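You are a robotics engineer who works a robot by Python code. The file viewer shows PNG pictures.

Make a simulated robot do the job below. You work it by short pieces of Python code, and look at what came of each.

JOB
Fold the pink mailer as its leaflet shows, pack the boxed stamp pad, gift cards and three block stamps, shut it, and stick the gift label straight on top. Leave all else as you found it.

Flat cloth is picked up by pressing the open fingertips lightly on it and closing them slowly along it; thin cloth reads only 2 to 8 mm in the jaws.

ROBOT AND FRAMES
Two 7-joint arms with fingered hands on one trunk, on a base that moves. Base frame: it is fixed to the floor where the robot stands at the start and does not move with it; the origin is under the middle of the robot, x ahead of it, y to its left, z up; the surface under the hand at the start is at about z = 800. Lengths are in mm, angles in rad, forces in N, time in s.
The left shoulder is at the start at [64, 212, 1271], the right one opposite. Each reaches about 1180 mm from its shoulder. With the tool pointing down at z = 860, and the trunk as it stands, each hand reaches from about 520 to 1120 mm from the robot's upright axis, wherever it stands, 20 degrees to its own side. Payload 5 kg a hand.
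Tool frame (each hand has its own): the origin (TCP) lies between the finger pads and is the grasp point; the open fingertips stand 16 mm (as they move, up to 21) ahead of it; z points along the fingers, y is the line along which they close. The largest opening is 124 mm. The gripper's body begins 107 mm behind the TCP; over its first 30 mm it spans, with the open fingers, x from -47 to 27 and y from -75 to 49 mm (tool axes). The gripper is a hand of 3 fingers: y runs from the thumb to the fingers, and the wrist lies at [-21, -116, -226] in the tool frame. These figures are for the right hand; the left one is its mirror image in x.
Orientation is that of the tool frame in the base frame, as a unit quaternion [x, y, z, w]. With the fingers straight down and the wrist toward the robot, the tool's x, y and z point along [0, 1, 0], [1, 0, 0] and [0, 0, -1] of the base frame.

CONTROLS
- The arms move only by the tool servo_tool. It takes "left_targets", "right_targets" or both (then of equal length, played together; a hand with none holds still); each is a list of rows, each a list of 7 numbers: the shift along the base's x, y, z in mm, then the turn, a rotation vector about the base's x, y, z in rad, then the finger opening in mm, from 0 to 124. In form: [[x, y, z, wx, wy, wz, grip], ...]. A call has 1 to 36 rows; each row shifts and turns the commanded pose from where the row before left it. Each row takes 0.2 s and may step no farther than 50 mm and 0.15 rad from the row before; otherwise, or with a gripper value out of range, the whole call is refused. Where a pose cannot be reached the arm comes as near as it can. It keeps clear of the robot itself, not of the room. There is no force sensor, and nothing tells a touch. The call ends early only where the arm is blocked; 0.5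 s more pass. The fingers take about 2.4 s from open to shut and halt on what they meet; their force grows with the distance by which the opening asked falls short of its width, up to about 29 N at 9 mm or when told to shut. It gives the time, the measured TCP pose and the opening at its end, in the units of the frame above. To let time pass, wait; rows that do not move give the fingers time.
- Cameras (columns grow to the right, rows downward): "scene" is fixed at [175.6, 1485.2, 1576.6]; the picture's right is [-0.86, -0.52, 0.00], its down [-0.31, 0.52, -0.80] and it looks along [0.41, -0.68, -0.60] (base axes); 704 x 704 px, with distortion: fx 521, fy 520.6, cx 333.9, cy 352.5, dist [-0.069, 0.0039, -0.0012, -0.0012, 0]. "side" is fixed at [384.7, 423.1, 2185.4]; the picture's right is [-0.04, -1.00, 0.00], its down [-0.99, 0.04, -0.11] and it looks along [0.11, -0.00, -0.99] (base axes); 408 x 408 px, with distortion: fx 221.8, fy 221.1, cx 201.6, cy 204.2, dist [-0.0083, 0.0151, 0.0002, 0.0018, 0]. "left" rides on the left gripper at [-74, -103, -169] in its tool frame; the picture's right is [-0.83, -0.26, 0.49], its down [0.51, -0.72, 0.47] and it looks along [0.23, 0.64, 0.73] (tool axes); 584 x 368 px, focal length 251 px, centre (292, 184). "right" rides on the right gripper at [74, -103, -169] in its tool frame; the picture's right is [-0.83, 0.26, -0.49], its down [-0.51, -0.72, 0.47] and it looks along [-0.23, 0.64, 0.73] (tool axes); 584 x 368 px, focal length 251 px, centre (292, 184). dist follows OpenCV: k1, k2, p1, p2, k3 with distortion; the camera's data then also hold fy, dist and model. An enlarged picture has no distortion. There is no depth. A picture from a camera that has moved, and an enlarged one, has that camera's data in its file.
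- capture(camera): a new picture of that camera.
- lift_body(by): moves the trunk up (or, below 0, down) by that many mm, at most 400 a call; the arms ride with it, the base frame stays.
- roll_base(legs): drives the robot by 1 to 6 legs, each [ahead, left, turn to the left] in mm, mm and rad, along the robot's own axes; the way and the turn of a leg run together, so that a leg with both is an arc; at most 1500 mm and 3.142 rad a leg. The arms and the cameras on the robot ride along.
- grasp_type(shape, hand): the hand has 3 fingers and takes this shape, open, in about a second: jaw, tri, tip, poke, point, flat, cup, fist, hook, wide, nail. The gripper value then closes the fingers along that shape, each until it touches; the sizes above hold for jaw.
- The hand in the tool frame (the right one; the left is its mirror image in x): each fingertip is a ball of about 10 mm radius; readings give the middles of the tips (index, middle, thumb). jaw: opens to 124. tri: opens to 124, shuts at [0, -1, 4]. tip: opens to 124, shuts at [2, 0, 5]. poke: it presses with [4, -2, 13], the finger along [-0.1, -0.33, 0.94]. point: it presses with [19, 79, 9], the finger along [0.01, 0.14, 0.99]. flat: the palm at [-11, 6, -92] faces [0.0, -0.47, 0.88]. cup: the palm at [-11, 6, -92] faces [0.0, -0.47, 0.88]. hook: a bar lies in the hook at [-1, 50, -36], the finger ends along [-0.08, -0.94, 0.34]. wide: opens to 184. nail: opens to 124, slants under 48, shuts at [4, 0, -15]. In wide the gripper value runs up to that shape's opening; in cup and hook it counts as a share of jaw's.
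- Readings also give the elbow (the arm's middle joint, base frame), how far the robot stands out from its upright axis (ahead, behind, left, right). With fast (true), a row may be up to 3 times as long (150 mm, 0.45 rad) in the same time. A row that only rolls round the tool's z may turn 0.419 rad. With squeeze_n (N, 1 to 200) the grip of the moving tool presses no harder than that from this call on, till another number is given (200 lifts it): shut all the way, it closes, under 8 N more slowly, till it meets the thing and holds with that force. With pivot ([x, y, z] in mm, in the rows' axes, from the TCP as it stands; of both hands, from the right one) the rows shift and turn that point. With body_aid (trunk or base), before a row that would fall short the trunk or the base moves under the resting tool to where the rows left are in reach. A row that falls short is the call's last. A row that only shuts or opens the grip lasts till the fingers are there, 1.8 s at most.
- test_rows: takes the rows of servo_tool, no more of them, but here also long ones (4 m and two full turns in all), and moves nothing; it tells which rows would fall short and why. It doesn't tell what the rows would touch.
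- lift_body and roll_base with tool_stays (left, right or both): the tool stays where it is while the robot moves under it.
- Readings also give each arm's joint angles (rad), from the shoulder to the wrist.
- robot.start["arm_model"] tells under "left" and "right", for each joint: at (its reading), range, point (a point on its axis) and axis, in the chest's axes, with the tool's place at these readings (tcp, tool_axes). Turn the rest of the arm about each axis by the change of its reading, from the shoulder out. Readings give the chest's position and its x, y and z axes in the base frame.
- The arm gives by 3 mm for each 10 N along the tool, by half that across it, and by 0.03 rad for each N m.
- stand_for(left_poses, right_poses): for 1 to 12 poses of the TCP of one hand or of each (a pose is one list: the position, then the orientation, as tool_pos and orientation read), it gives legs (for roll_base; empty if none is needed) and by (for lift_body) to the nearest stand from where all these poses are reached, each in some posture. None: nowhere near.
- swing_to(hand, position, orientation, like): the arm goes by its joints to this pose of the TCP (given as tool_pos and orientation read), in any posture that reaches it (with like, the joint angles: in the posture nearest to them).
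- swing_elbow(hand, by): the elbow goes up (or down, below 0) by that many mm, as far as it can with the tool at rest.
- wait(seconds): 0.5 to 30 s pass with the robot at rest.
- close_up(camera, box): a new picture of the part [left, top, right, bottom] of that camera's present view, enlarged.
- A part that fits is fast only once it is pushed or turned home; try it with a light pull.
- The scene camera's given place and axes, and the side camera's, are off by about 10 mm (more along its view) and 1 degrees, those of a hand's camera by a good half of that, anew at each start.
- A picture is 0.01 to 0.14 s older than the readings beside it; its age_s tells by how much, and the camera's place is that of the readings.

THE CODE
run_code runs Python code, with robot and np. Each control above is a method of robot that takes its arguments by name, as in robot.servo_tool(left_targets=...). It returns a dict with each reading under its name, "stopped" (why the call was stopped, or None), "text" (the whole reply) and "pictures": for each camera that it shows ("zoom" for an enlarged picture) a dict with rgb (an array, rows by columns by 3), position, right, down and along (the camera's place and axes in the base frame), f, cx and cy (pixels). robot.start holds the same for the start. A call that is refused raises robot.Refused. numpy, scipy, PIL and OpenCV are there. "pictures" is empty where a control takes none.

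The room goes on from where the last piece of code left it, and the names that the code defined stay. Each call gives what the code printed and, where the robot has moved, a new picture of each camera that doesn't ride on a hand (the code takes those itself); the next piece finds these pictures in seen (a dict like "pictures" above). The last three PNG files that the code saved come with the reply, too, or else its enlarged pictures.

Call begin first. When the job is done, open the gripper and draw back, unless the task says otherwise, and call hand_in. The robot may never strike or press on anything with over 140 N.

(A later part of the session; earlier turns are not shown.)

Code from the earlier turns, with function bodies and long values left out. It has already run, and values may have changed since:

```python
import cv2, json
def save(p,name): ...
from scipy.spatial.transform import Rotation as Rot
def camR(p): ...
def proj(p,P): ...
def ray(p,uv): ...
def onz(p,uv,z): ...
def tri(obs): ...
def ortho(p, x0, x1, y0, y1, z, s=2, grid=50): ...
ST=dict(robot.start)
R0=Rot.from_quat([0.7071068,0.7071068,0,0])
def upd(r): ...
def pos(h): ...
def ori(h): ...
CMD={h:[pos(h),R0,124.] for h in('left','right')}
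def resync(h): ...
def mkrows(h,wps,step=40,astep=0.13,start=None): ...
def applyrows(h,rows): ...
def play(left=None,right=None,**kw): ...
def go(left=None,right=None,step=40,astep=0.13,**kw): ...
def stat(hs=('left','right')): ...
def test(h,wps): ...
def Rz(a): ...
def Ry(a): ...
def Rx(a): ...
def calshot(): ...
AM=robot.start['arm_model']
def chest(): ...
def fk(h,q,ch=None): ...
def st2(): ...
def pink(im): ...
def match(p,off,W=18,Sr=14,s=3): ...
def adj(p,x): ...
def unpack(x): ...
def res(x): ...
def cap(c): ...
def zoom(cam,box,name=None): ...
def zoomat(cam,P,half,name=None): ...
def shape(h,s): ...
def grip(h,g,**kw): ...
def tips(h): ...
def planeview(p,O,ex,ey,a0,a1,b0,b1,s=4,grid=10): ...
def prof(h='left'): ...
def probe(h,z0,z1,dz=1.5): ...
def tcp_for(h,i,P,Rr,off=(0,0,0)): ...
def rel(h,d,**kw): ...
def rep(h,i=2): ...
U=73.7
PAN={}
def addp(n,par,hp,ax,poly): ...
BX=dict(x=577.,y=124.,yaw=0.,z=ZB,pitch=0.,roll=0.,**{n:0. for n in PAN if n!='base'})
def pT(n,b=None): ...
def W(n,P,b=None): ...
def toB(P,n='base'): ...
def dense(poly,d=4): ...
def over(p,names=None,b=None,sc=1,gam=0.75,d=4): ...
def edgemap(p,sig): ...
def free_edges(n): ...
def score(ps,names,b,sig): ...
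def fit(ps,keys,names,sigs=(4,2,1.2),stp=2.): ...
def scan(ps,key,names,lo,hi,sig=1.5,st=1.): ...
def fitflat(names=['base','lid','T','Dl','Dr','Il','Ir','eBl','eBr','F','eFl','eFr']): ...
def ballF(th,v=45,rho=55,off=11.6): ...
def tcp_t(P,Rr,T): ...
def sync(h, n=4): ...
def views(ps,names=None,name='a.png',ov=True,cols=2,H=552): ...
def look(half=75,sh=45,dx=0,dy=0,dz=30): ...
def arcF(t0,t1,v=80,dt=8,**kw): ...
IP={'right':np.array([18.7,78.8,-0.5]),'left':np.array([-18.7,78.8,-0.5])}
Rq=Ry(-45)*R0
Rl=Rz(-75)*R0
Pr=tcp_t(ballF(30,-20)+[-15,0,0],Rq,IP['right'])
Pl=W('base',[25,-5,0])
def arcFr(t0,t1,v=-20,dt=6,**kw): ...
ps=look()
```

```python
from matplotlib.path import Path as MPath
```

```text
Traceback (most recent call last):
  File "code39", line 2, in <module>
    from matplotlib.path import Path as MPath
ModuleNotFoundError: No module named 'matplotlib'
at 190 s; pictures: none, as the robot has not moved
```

```python
def chain(pts,rs,d=9):
    o=[]
    for (a,ra),(b,rb) in zip(zip(pts,rs),zip(pts[1:],rs[1:])):
        a=np.array(a,float);b=np.array(b,float); n=max(1,int(np.linalg.norm(b-a)/max(d,0.6*min(ra,rb))))
        o+=[list(a+(b-a)*i/n)+[ra+(rb-ra)*i/n] for i in range(n)]
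    return o+[list(pts[-1])+[rs[-1]]]
def handmodel(h,shp,g):
    f=np.clip(g/124.,0,1.5); li=lambda a,b:np.array(a)+(np.array(b)-np.array(a))*f
    curl=[(15,42,-100),(14,41,-38),(13,4,-39),(13,-5,-57)]
    idx=[(-8,34,-98),li((-8,27,-43),(-9,56,-45)),li((-8,13,-13),(-9,66,-15)),li((-8,8,5),(-9,71,4))]
    mid=[(15,42,-100),li((15,42,-38),(16,81,-52)),li((15,22,-7),(16,82,-15)),li((15,8,5),(16,72,4))]
    th=[(0,-30,-115),li((0,-31,-63),(0,-53,-65)),li((0,-16,-22),(0,-65,-24)),li((0,-9,3),(0,-72,2))]
    if shp=='tip': mid=curl
    if shp=='nail':
        mid=curl; idx=[(-8,34,-98),(-5,64,-52),(-3,53,-22),(-2,37.5,-9)]; th=[(0,-30,-115),(0,-53,-65),(0,-58,-24),(-1.5,-38,-10)]
    if shp=='point':
        mid=curl; idx=[(-8,34,-98),(-14,60,-52),(-17,75,-18),(-18.7,79,-.5)]; th=[(-5,-30,-115),(-20,-20,-65),(-24,20,-42),(-24,40.5,-33.5)]
    if shp=='poke':
        mid=curl; idx=[(-8,34,-98),(-6,25,-45),(-4,9,-14),(-3.3,3.4,5)]; th=[(-5,-30,-115),(-10,-50,-70),(-14,-25,-40),(-15.3,-3.3,-43)]
    S=[];N=[]
    def add(n,L): S.extend(L); N.extend([n]*len(L))
    for n,c,rs in(('idx',idx,[11,11,10.5,10]),('mid',mid,[11,11,10.5,10]),('th',th,[19,15,11.5,10])):
        L=chain(c,rs); add(n,L[:-2]); add(n+'tip',L[-2:])
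    for x in(-8,6,20): add('palm',chain([(x*0.9,32,-105),(x*1.1+3,-10,-128),(x*.6+14,-50,-150)],[14,19,24]))
    add('wrist',chain([(21,-70,-165),(21,-116,-226)],[42,56])); add('cam',[[-74,-103,-169,22]]+chain([(-60,-100,-172),(0,-85,-180)],[10,10]))
    S=np.array(S,float)
    if h=='right': S[:,0]*=-1
    return S,np.array(N)
def armspheres(pts):
    w,e,s=pts[5],pts[3],pts[1]; d=pts[5]-pts[4]; d/=np.linalg.norm(d)
    L=chain([w,w-d*70,w-d*150,w-d*220,w-d*290,e],[50,48,80,80,48,48])+[list(e)+[78]]+chain([e,s],[55,60])
    return np.array(L)
def jac(h,q,ch):
    m=AM[h]; P,Rr,pts=fk(h,q,ch); T=np.eye(3); J=np.zeros((6,7))
    for i in range(7):
        a=np.array(m['axis'][i]); a/=np.linalg.norm(a); aw=ch[1]@T@a
        J[:3,i]=np.cross(aw,P-pts[i])/300; J[3:,i]=aw; T=T@Rot.from_rotvec(a*(q[i]-m['at'][i])).as_matrix()
    return P,Rr,pts,J
def ik(h,q,P,Rr,ch,it=5):
    q=np.array(q,float); lim=np.array(AM[h]['range'])
    for k in range(it):
        p,r,pts,J=jac(h,q,ch); e=np.r_[(P-p)/300,(Rr*r.inv()).as_rotvec()]
        if np.abs(e).max()<2e-3: break
        Wt=np.ones(7)
        for j in range(2):
            Jw=J*Wt; dq=Wt*(Jw.T@np.linalg.solve(Jw@Jw.T+1e-4*np.eye(6),e))
            bad=(q+dq>lim[:,1])|(q+dq<lim[:,0])
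            if not bad.any(): break
            Wt[bad]=0.02
        q=np.clip(q+dq,lim[:,0],lim[:,1])
    return q,pts,np.abs(e).max()
def d_panel(S,n,b):
    Rm,t=pT(n,b); L=(S[:,:3]-t)@Rm; poly=PAN[n]['poly'][:,:2]; A=poly; Bv=np.roll(poly,-1,0)-poly
    D=L[:,None,:2]-A[None]; s=np.clip((D*Bv).sum(2)/(Bv*Bv).sum(1),0,1); de=np.linalg.norm(D-s[...,None]*Bv,axis=2).min(1)
    y=L[:,1:2]; cond=(A[None,:,1]>y)!=((A+Bv)[None,:,1]>y); xi=A[None,:,0]+(y-A[None,:,1])*Bv[None,:,0]/np.where(Bv[:,1]==0,1e-9,Bv[:,1])[None]
    ins=((cond&(L[:,:1]<xi)).sum(1)%2)==1
    return np.hypot(np.where(ins,0,de),L[:,2]+0.8)-0.8-S[:,3]
def d_box(S,c,hs,Rm=np.eye(3)):
    L=np.abs((S[:,:3]-c)@Rm)-hs; return np.linalg.norm(np.maximum(L,0),axis=1)+np.minimum(L.max(1),0)-S[:,3]
OBST={'table':(np.array([680,700,785.]),np.array([276,1100,15.8]),np.eye(3)),
      'rwall':(np.array([0,-500,1000.]),np.array([2000,100,2000]),np.eye(3)),
      'bwall':(np.array([-548,0,1000.]),np.array([100,520,2000]),np.eye(3)),
      'fwall':(np.array([1056,0,1000.]),np.array([100,2000,2000]),np.eye(3))}
def spheres(h,P,Rr,shp,g,pts=None):
    S,N=handmodel(h,shp,g); S=S.copy(); S[:,:3]=Rr.apply(S[:,:3])+P
    if pts is not None:
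        A=armspheres(pts); S=np.vstack([S,A]); N=np.r_[N,['arm']*len(A)]
    return S,N
def now(h):
    return spheres(h,pos(h),ori(h),ST[h+'_shape'],ST[h+'_finger_gap'],fk(h,ST[h+'_joint angles'])[2])
def sim(h,wps,shp=None,other='now',thr=12,q0=None,start=None,verbose=True,b0=None):
    # wps: (P,R,g,boxstate-updates)
    ch=chest(); q=np.array(q0 if q0 is not None else ST[h+'_joint angles']); shp=shp or ST[h+'_shape']
    O=now('left' if h=='right' else 'right') if isinstance(other,str) else other
    st=list(start or CMD[h]); b=dict(b0 or BX); worst=1e9
    for k,w in enumerate(wps):
        rows=mkrows(h,[w[:3]],25,0.12,start=st); b1={**b,**(w[3] if len(w)>3 else {})}; found={}; err=0; ga=st[2]
        for i,r in enumerate(rows):
            st=[st[0]+r[:3],Rot.from_rotvec(r[3:6])*st[1],r[6]]; q,pts,e=ik(h,q,st[0],st[1],ch); err=max(err,e)
            f=(i+1)/len(rows); bb={kk:b[kk]+(b1[kk]-b[kk])*f for kk in b}
            S,N=spheres(h,st[0],st[1],shp,ga+(st[2]-ga)*f,pts); Ds={n:d_panel(S,n,bb) for n in PAN}; Ds.update({n:d_box(S,*o) for n,o in OBST.items()})
            if O is not None: Ds['other']=(np.linalg.norm(S[:,None,:3]-O[0][None,:,:3],axis=2)-O[0][None,:,3]).min(1)-S[:,3]
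            for n,d in Ds.items():
                for j in np.where(d<(thr+15*(N=='arm')+10*(n=='other')))[0]:
                    key=(str(N[j]),n); found[key]=min(found.get(key,1e9),d[j])
        b=b1
        if verbose: print(k,'elb',np.round(pts[3]).astype(int),'q',np.round(q,1),'IKERR %.3f'%err if err>0.01 else '',' '.join(f'{a}/{n}:{d:.0f}' for (a,n),d in sorted(found.items(),key=lambda t:t[1])[:9]))
    return dict(q=q,st=st,S=(S,N),b=b)
def drawS(im,p,SN,sc=1):
    S=SN[0]; z=(S[:,:3]-p['position'])@p['along']
    for (u,v),r,zz in zip(proj(p,S[:,:3])*sc,S[:,3],z):
        if zz>30: cv2.circle(im,(int(u),int(v)),int(r*p['f']/zz*sc),(255,60,0),1)
    return im
a=zoomat('side',[380,200,900],70); b=zoomat('scene',[400,150,950],130)
ia=over(a,[],sc=704/408)[:704]; ib=over(b,[])
for h in('left','right'): drawS(ia,a,now(h),704/408); drawS(ib,b,now(h))
save(np.hstack([ia,ib[:len(ia)]]),'a.png')
a=zoomat('side',[520,-220,850],34); b=zoomat('side',[650,600,850],50)
save(np.hstack([ortho(a,400,700,-380,-80,801,2.4,25),ortho(b,400,1000,380,900,801,1.2,50)]),'b.png')
DS=a; DL=zoomat('left',[520,-220,850],60); DC=cap('scene'); save(DL,'c.png')
```

```text
at 190 s; pictures: a.png, b.png, c.png
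```

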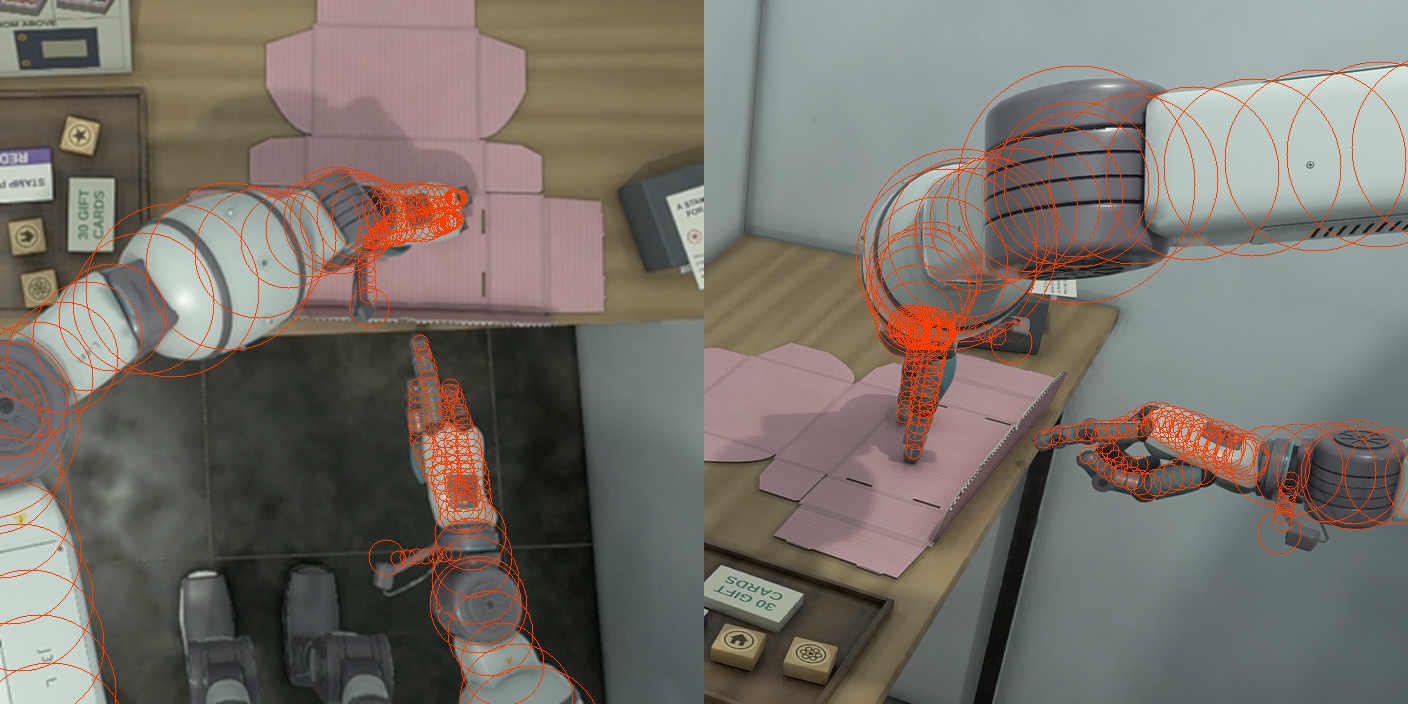

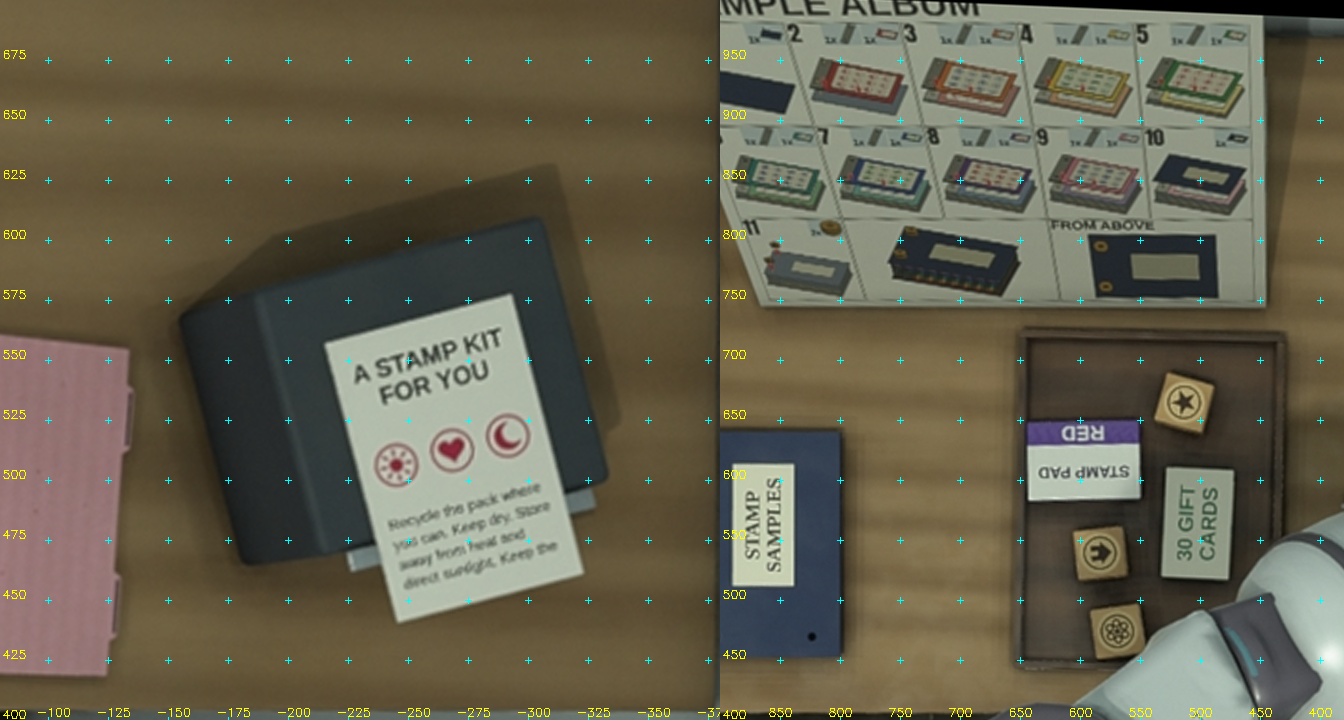

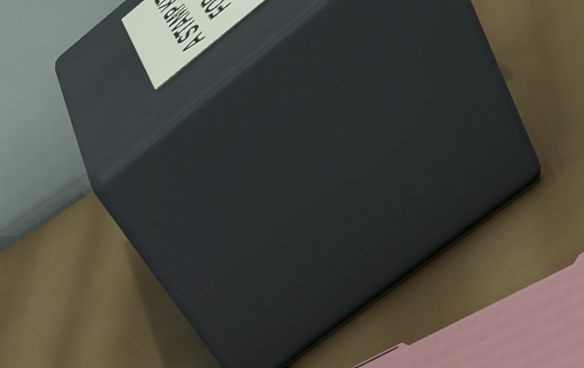

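```python
_hm=handmodel
def handmodel(h,shp,g):
    S,N=_hm(h,shp,g); i=np.where(N=='cam')[0][0]; S[i]=[-78 if h=='left' else 78,-113,-180,24]; return S,N
OBST['disp']=(np.array([531,-224,837.]),np.array([54,59,36]),Rz(15).as_matrix())
OBST['label']=(np.array([460,-240,874.]),np.array([25,45,2]),Rz(15).as_matrix())
OBST['tray']=(np.array([582,540,812.]),np.array([142,112,12]),np.eye(3))
print(tri([(cap('side'),[197,133]),(cap('scene'),[311,223])]))
OBST['album']=(np.array([745+65,655,801+125.]),np.array([3,212,145]),Ry(28).as_matrix())
def tiltstate(th,b=None):
    # base turned up about the back crease, back wall flat on the table
    b=dict(b or BX); C=W('base',[U,0,0],b); b1={**b,'pitch':th,'B':th}
    d=C-W('base',[U,0,0],b1); b1.update(x=b['x']+d[0],y=b['y']+d[1],z=b['z']+d[2]); return b1
Y=BX['yaw']
Rl=Rz(Y)*Ry(15)*Rz(-90)*Ry(-20)*R0
Ph=W('base',[U+42,75,8]); Pl=tcp_t(Ph,Rl,IP['left'])
wl=[(CMD['left'][0]+[0,0,90],None,None),(Pl+[0,0,90],Rl,0),(Pl,Rl,0)]
sl=sim('left',wl,'point')
def pinchF(th,hp,v=-25,rho=50,b=None):
    b1=tiltstate(th,b); return (W('F',[-U-rho,v,-0.8],b1),Rz(b1['yaw'])*Ry(hp)*R0,0,b1)
p0=pinchF(0,-5)
wr=[(CMD['right'][0]+[0,0,110],None,None),(p0[0]+[0,0,70],p0[1],40),(p0[0],p0[1],40),p0]+[pinchF(t,-5+t*0.55) for t in (25,50,75,95)]
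sr=sim('right',wr,'jaw',other=sl['S'])
print(test('right',[w[:3] for w in wr]))
```

```text
(array([ 898.47464311,  436.53845933, 1053.53578718]), [array([0.3, 0.7]), array([-1.4, -0.7])])
0 elb [ 340  589 1335] q [ 1.7  0.3 -2.   1.5  1.7 -0.4 -0.2]  
1 elb [ 314  540 1185] q [ 1.3  0.2 -1.5  0.5  2.4 -1.3 -1.5]  
2 elb [ 304  459 1150] q [ 1.2  0.1 -1.2  0.2  2.2 -1.4 -1.7] IKERR 0.037 idxtip/B:-2 idxtip/table:-0 mid/table:1 mid/eBl:5 mid/Dl:8 midtip/table:8 idx/B:12
0 elb [-301 -133  960] q [-0.3  0.4 -0.3  2.3 -0.9 -0.6  1.1]  
1 elb [ -33 -149  938] q [ 0.3  0.4 -0.4  2.2  0.  -1.5  0.6]  
2 elb [ -65 -150  933] q [ 0.2  0.4 -0.5  2.1 -0.  -1.4  0.7]  
3 elb [ -65 -150  933] q [ 0.2  0.4 -0.5  2.1 -0.  -1.4  0.7]  idxtip/F:-4 midtip/F:-4 thtip/F:-1 th/F:2 idx/F:4 mid/F:12
4 elb [  40 -126  951] q [ 0.5  0.4 -0.4  2.1  0.2 -1.7  0.6]  thtip/F:-3 midtip/F:-3 idxtip/F:-3 th/F:1 idx/F:1 mid/F:10
5 elb [142 -93 993] q [ 0.7  0.3 -0.4  1.8  0.4 -1.9  0.5]  thtip/F:-4 idxtip/F:-2 midtip/F:-2 idx/F:-2 th/F:4 mid/F:8
6 elb [ 230  -72 1065] q [ 0.9  0.3 -0.4  1.4  0.5 -2.   0.5]  thtip/F:-5 idx/F:-5 idxtip/F:-3 midtip/F:-1 mid/F:6 th/F:8
7 elb [ 293  -26 1140] q [ 1.2  0.2 -0.5  0.9  0.6 -1.9  0.3]  idx/F:-8 thtip/F:-6 idxtip/F:-5 midtip/F:-1 mid/F:3 th/F:11
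every row is in reach
right fingertips at the last pose, as now bent (base frame): [[692.0, 107.0, 901.0], [682.0, 75.0, 1012.0], [689.0, 112.0, 954.0]]
at 190 s; pictures: scene, side
```

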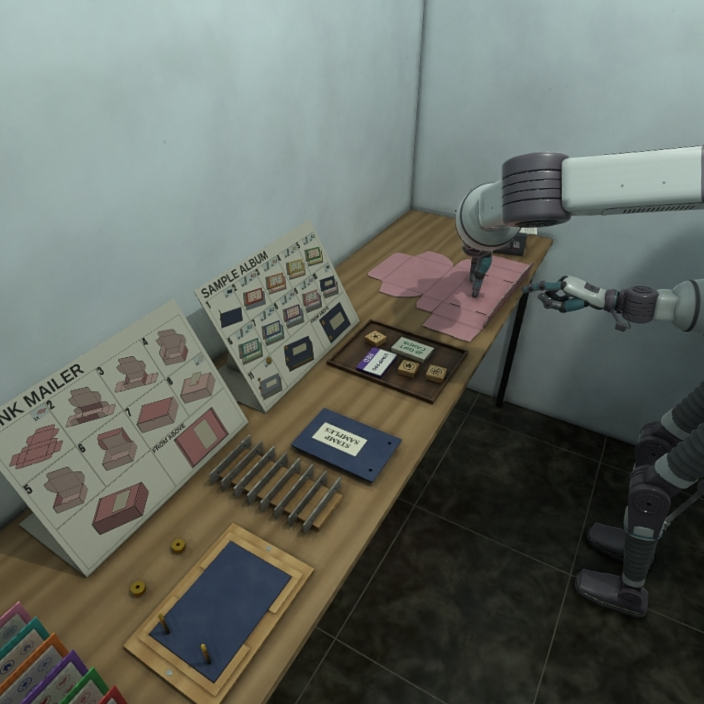

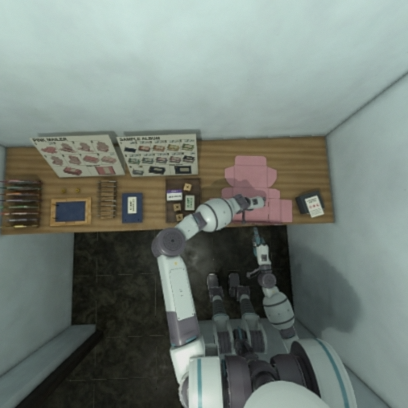

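```python
go(left=[(CMD['left'][0]+[0,0,90],)],right=[(CMD['right'][0]+[0,0,110],)])
def roll(dx,dy):
    r=upd(robot.roll_base(legs=[[dx,dy,0]],tool_stays='both')); sync('left',2); sync('right',2); print(ST['robot x, y, heading'])
p0=pinchF(0,-5)
go(right=[(p0[0]+[0,0,80],p0[1])])
roll(80,0); st2()
shape('left','point'); shape('right','jaw'); grip('right',40)
Rl=Rz(Y)*Ry(14)*Rz(-86)*Ry(-10)*R0
Ph=W('base',[U+42,75,8]); Pl=tcp_t(Ph,Rl,IP['left'])
wl=[(Pl+[0,0,90],Rl,0),(Pl,Rl,0)]
sl=sim('left',wl,'point')
wr=[(p0[0],p0[1],40),p0]+[pinchF(t,-5+t*0.55) for t in (25,50,75,95)]
sr=sim('right',wr,'jaw',other=sl['S'])
print(test('left',wl));print(test('right',[w[:3] for w in wr]))
```

```text
[-53.7, 251.4, -0.003]
left t 197.8 pos [524.4 119.  903.8] err [0.4 0.  0.1] aerr [ 0.  0. -0.] gap 68.6 q [1.752, 0.36, -2.126, 1.745, 1.337, -0.386, 0.211]
right t 197.8 pos [415.5 106.  931.2] err [0.  0.  0.3] aerr [ 0.  0. -0.] gap 0.0 q [0.154, 0.471, -0.435, 2.414, -0.016, -1.585, 0.679]
elb [418.2, 603.8, 1361.2] [-13.9, -164.0, 937.9] [636.0, 260.0, 439.0, 503.0]
0 elb [ 372  662 1234] q [ 1.4  0.5 -1.7  1.2  2.3 -1.  -1.2]  
1 elb [ 368  625 1182] q [ 1.3  0.4 -1.7  1.   2.3 -1.  -1.3]  idxtip/B:-2 idxtip/table:-0
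0 elb [ -54 -168  937] q [ 0.1  0.5 -0.5  2.3 -0.1 -1.4  0.7]  
1 elb [ -54 -168  937] q [ 0.1  0.5 -0.5  2.3 -0.1 -1.4  0.7]  idxtip/F:-4 midtip/F:-4 thtip/F:-1 th/F:2 idx/F:4 mid/F:12
2 elb [  60 -142  937] q [ 0.3  0.4 -0.4  2.2  0.2 -1.8  0.6]  thtip/F:-3 midtip/F:-3 idxtip/F:-3 th/F:1 idx/F:1 mid/F:10
3 elb [ 190 -182 1013] q [ 0.7  0.5 -0.5  2.   0.6 -1.9  0.8]  thtip/F:-4 idxtip/F:-2 midtip/F:-2 idx/F:-2 th/F:4 mid/F:8
4 elb [ 272 -153 1062] q [ 0.9  0.5 -0.6  1.6  0.8 -2.   0.7]  thtip/F:-5 idx/F:-5 idxtip/F:-3 midtip/F:-1 mid/F:6 th/F:8
5 elb [ 326 -107 1100] q [ 1.   0.4 -0.6  1.3  0.8 -2.   0.6]  idx/F:-8 thtip/F:-6 idxtip/F:-5 midtip/F:-1 mid/F:3 th/F:11
every row is in reach
left fingertips at the last pose, as now bent (base frame): [[625.0, 194.0, 810.0], [670.0, 291.0, 855.0], [626.0, 240.0, 836.0]]
every row is in reach
right fingertips at the last pose, as now bent (base frame): [[700.0, 97.0, 899.0], [654.0, 77.0, 934.0], [615.0, 95.0, 978.0]]
at 206 s; pictures: scene, side
```

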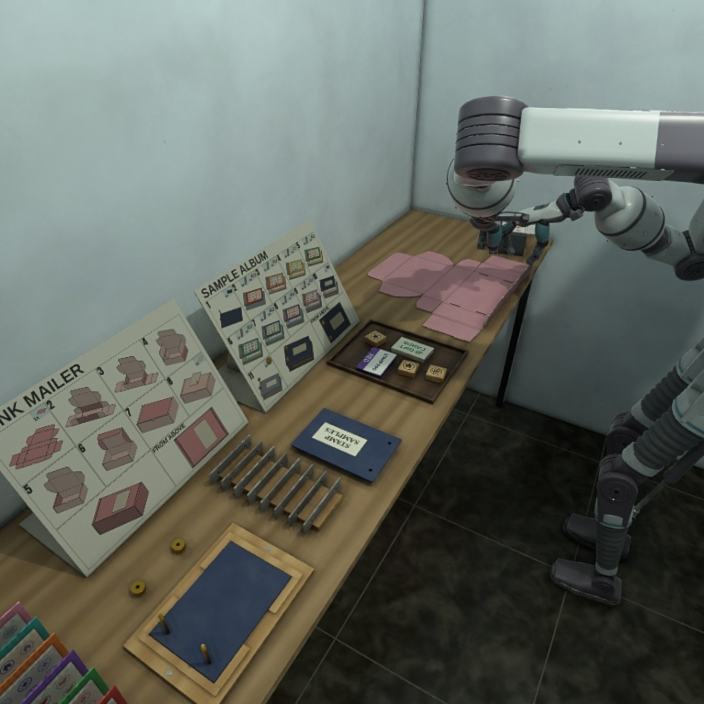

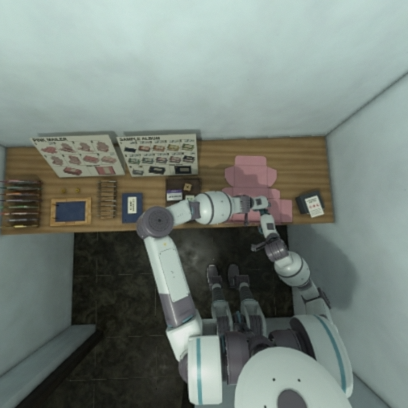

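```python
go(left=[(Pl+[0,0,90],Rl,0),(Pl+[0,0,12],Rl,0)]); go(left=[(Pl+[0,0,-3],Rl,0)],step=6); rep('left',0)
go(right=[(p0[0],p0[1],40)],step=20)
play(right=[[0]*6+[0]],squeeze_n=8); print(ST['right_finger_gap'],ST['right_fingertips']); st2()
ps=look(half=100); views(ps)
```

```text
[639.5 270.6 790.4] err [ 1.9 -0.4  2.9] tip [625.5 192.7 810.6] [-19.9, 78.5, -0.1]
1.0 [[8.4, 7.3, 4.6], [-14.3, 10.4, 5.6], [-0.4, -13.8, 4.3]]
left t 215.6 pos [640.7 270.4 793.1] err [ 1.2 -0.2  2.7] aerr [-0.008 -0.004 -0.002] gap 119.0 q [1.264, 0.421, -1.583, 0.977, 2.257, -1.021, -1.312]
right t 215.6 pos [416.6 108.5 851.7] err [0.4 1.8 1. ] aerr [-0.    -0.003  0.002] gap 1.0 q [0.059, 0.471, -0.457, 2.288, -0.091, -1.386, 0.71]
elb [361.7, 623.2, 1166.0] [-54.2, -164.2, 936.4] [821.0, 260.0, 454.0, 503.0]
at 216 s; pictures: scene, side, a.png
```

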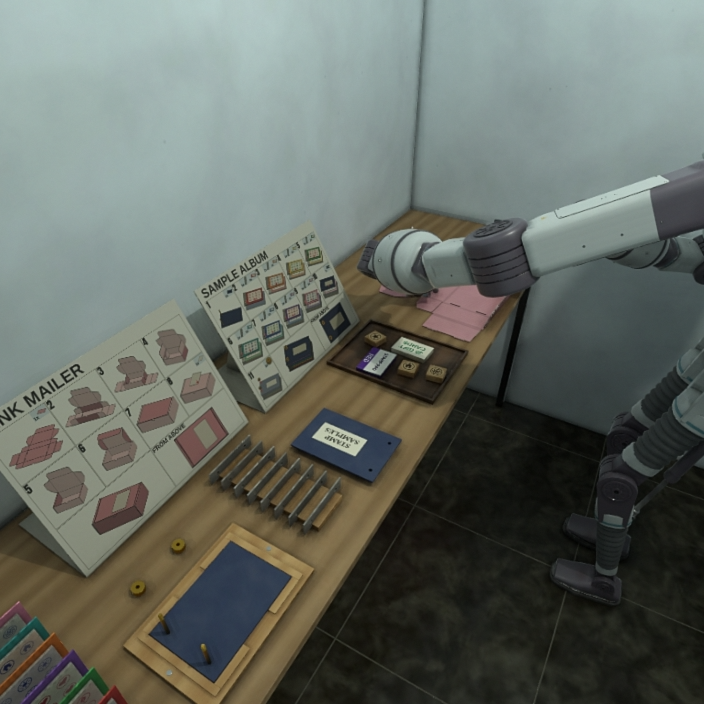

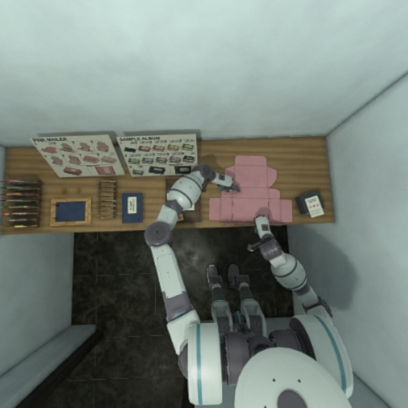

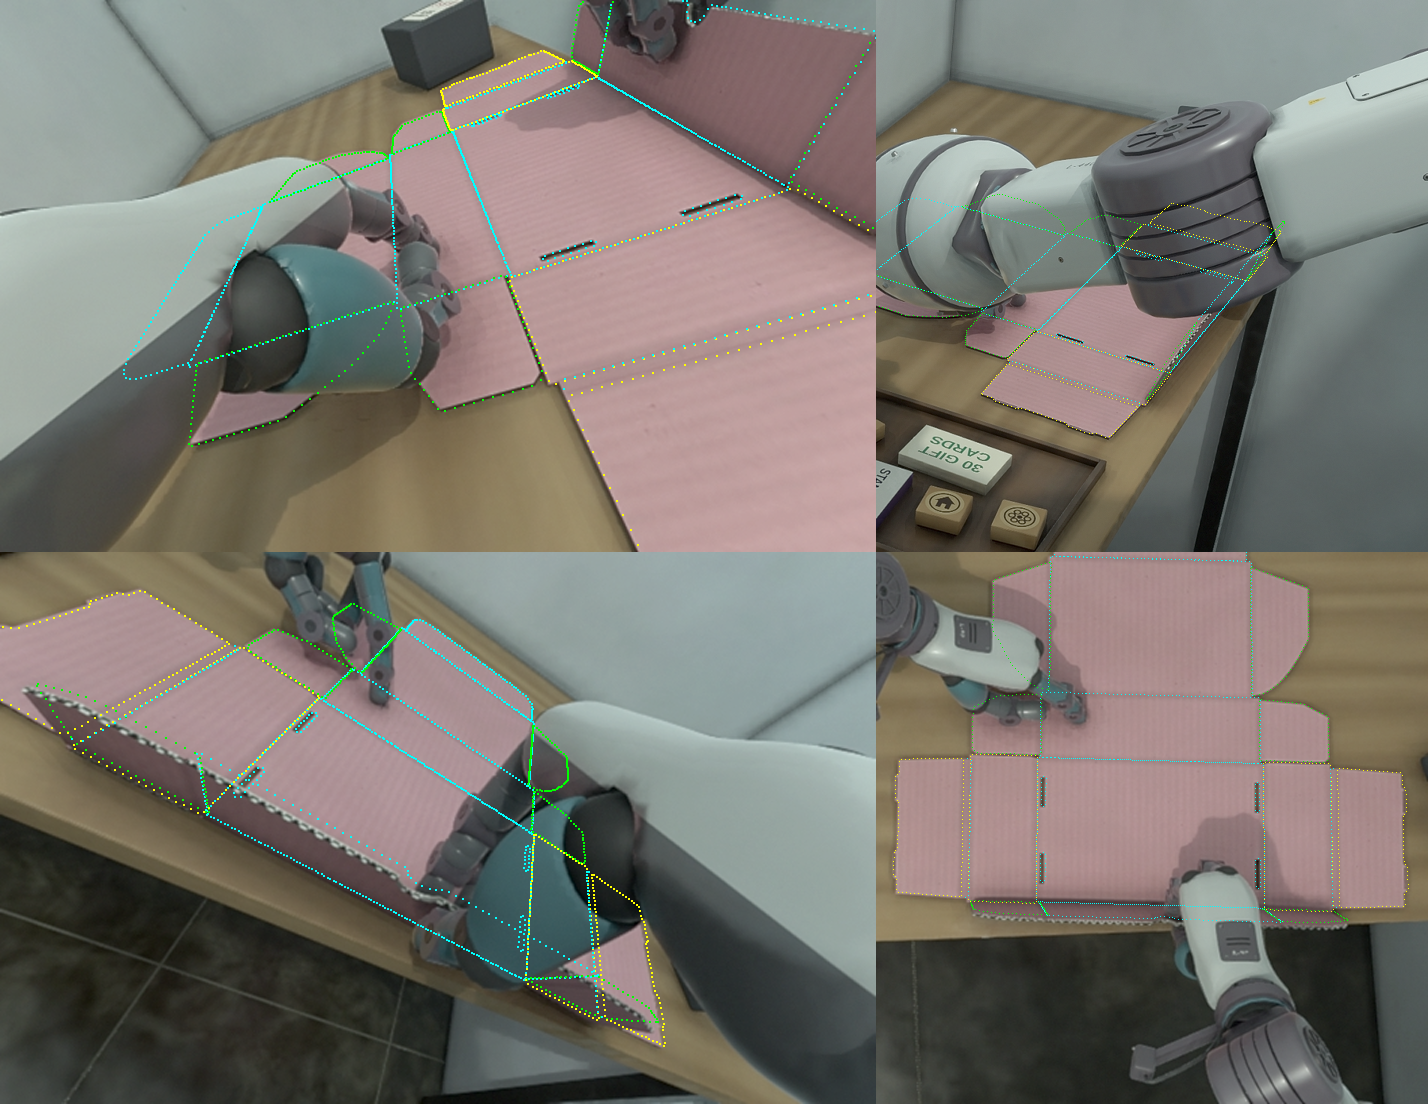

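```python
B0=dict(BX)
rel('left',[0,0,-1.5])
go(right=[pinchF(t,-5+t*0.55,b=B0)[:3] for t in np.arange(4,46,4)]); st2(); print(ST['right_fingertips'])
BX.update(tiltstate(44,B0))
ps=look(half=100,dz=60); views(ps)
```

```text
left t 218.9 pos [641.5 270.  795.5] err [ 2.  -0.6  6.6] aerr [-0.026 -0.    -0.   ] gap 0.2 q [1.257, 0.419, -1.571, 0.965, 2.267, -1.031, -1.326]
right t 218.9 pos [494.8 100.8 949.9] err [ 0.2 -0.6  1.4] aerr [ 0.004 -0.001 -0.002] gap 0.2 q [0.508, 0.347, -0.354, 2.075, 0.351, -1.969, 0.569]
elb [359.6, 622.8, 1163.6] [145.6, -112.9, 953.7] [822.0, 260.0, 452.0, 446.0]
[[8.4, 7.3, 4.6], [-14.3, 8.3, 3.2], [0.0, -12.0, 2.4]]
at 219 s; pictures: scene, side, a.png
```

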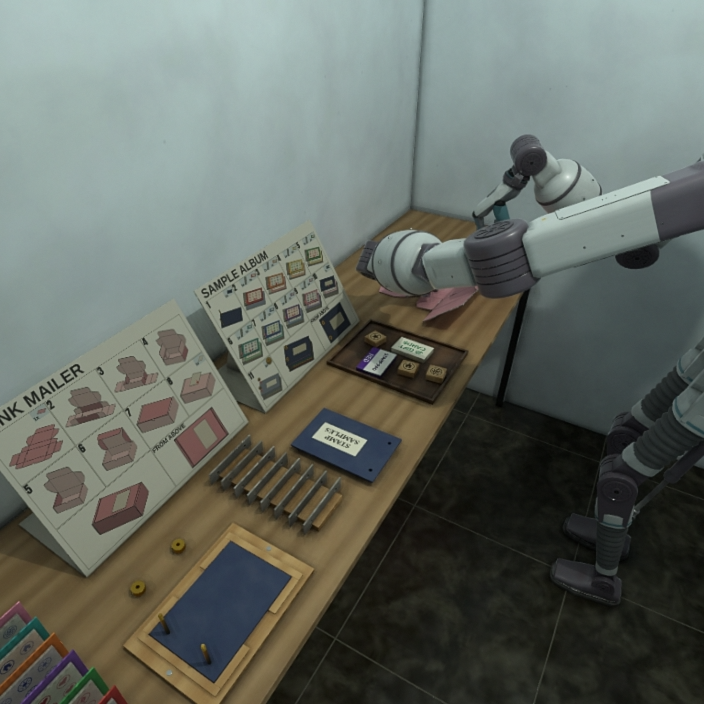

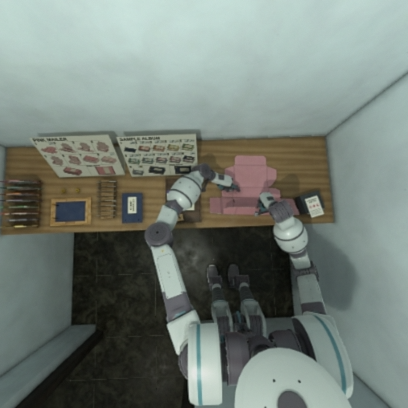

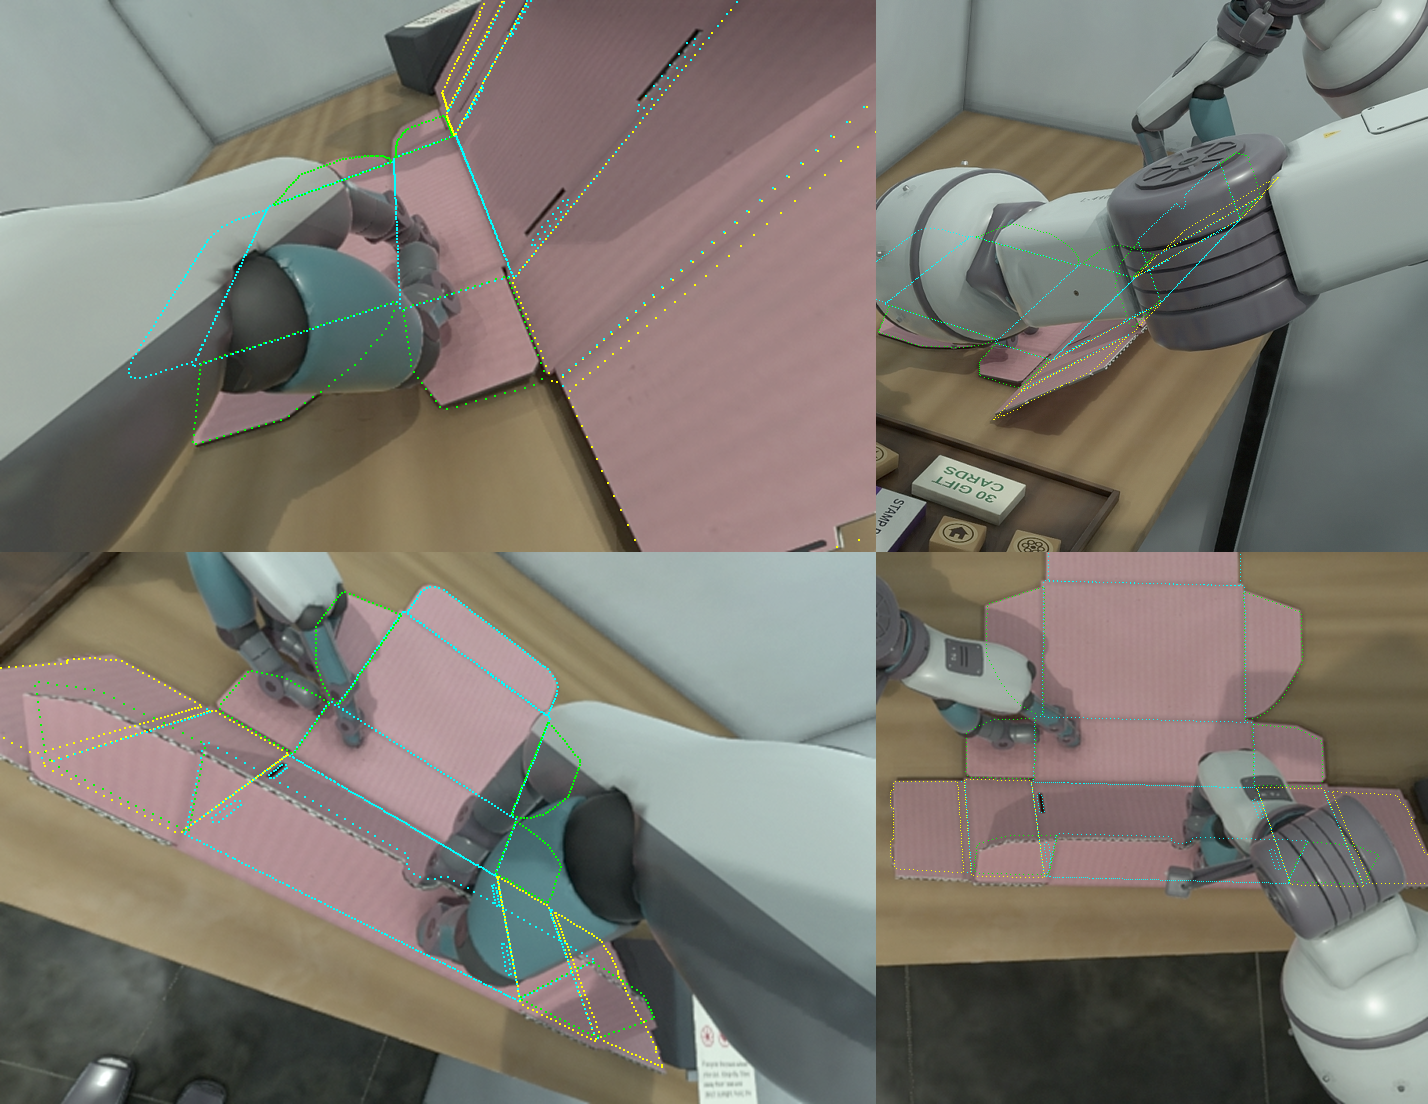

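```python
wr=[pinchF(t,-5+t*0.55,b=B0) for t in np.arange(48,99,3.5)]
print(test('right',[w[:3] for w in wr])[:200])
go(right=[w[:3] for w in wr]); st2(); print(ST['right_fingertips'])
BX.update(wr[-1][3])
ps=look(half=100,dz=60); views(ps)
```

```text
every row is in reach
right fingertips at the last pose, as now bent (base frame): [[646.0, 100.0, 948.0], [646.0, 77.0, 947.0], [634.0, 93.0, 963.0]]
left t 222.6 pos [641.1 271.  791.3] err [1.6 0.4 2.4] aerr [-0.013 -0.002  0.004] gap 0.2 q [1.264, 0.421, -1.578, 0.972, 2.258, -1.021, -1.312]
right t 222.6 pos [645.2  93.3 959.9] err [1.8 2.  4.3] aerr [0.    0.006 0.002] gap 0.1 q [1.105, 0.384, -0.759, 1.204, 0.941, -1.957, 0.592]
elb [360.2, 624.9, 1166.5] [341.3, -118.1, 1125.8] [851.0, 260.0, 454.0, 464.0]
[[9.1, 6.7, 4.5], [-14.3, 8.3, 3.2], [0.8, -14.0, 4.2]]
at 223 s; pictures: scene, side, a.png
```

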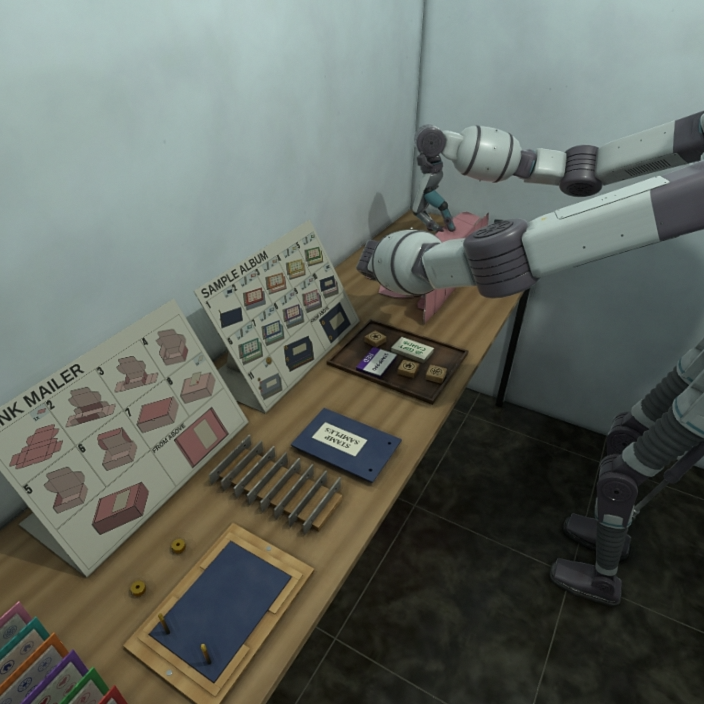

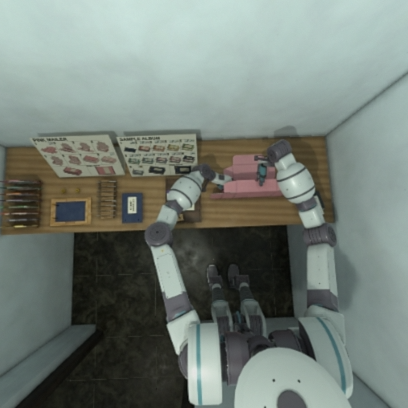

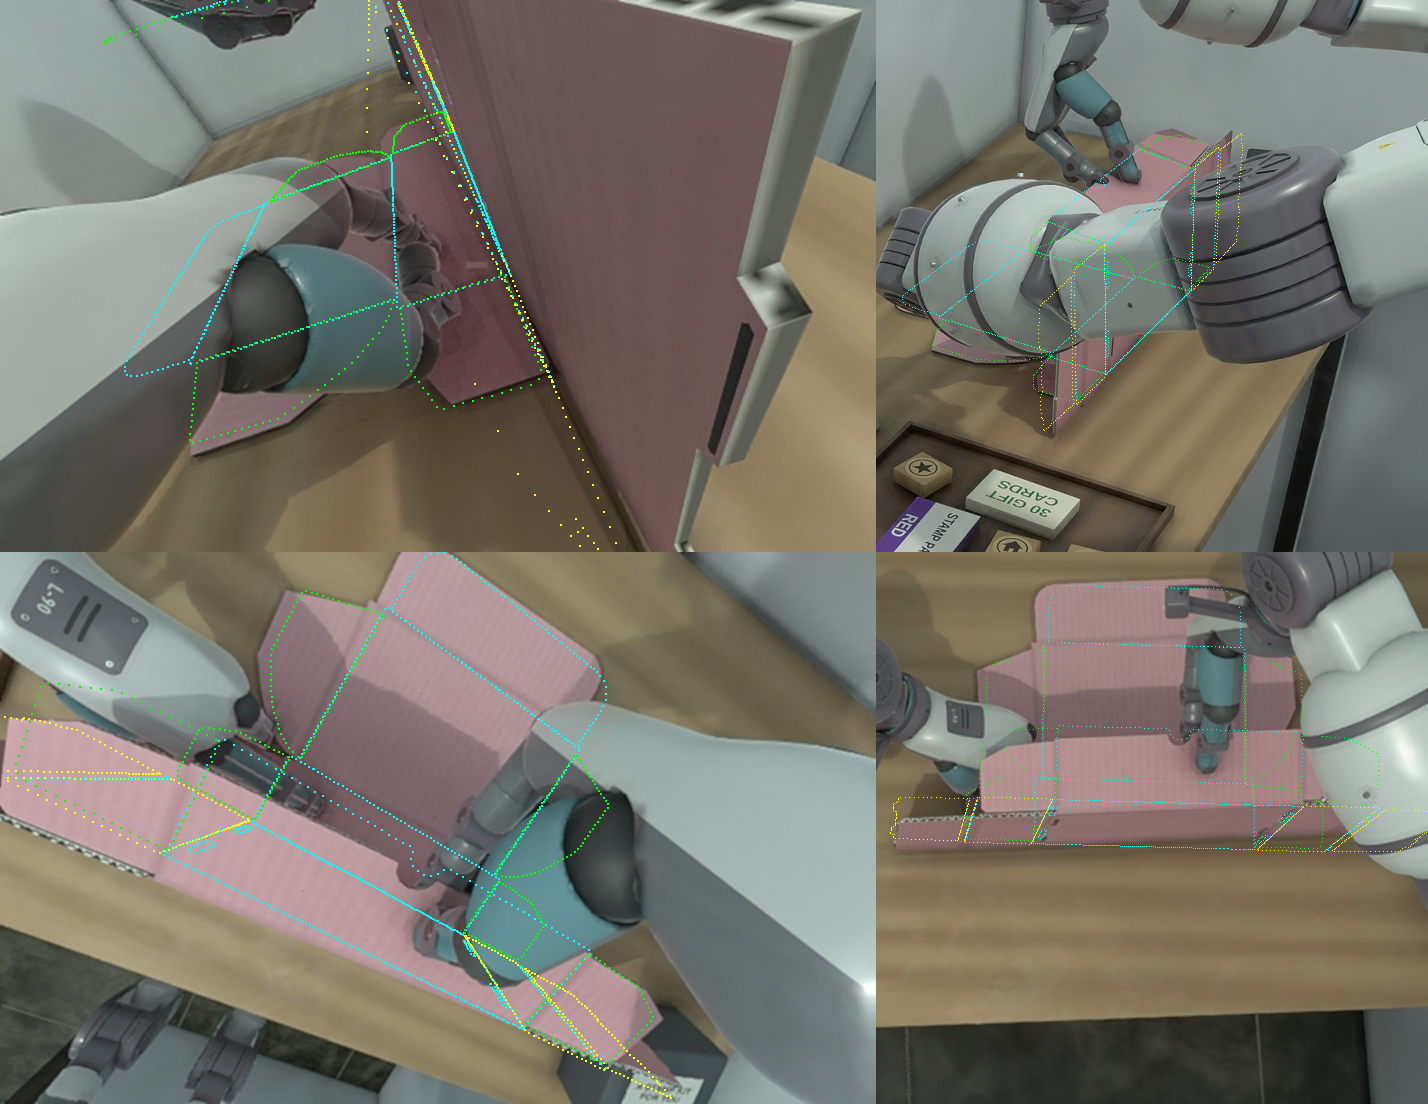

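```python
go(right=[pinchF(t,-5+t*0.55,b=B0)[:3] for t in np.arange(93,55,-4)]); st2()
BX.update(tiltstate(57,{**B0,'yaw':B0['yaw']+2}))
ps=look(half=100,dz=60); views(ps)
s=sim('left',[(CMD['left'][0]+[15,0,12],None,None),(CMD['left'][0]+[15,130,40],None,None),(CMD['left'][0]+[-20,220,130],None,None)])
```

```text
left t 225.2 pos [640.6 271.  791.8] err [1.1 0.4 2.9] aerr [-0.016 -0.002  0.001] gap 118.7 q [1.264, 0.421, -1.578, 0.972, 2.258, -1.026, -1.318]
right t 225.2 pos [530.6  99.7 965. ] err [1.1 0.7 1.9] aerr [ 0.002 -0.002 -0.003] gap 0.1 q [0.962, 0.712, -0.904, 1.918, 0.908, -1.73, 0.979]
elb [362.3, 627.0, 1164.4] [246.8, -252.6, 1122.0] [822.0, 260.0, 454.0, 597.0]
0 elb [ 367  616 1171] q [ 1.3  0.4 -1.6  0.9  2.3 -1.  -1.3]  idxtip/B:6 idxtip/table:7 idxtip/lid:8
1 elb [ 340  693 1193] q [ 1.3  0.6 -1.6  1.   2.3 -1.2 -1.4]  idxtip/B:10 idxtip/table:12
2 elb [ 292  785 1247] q [ 1.4  0.8 -1.5  1.2  2.3 -1.2 -1.3]
at 225 s; pictures: scene, side, a.png
```

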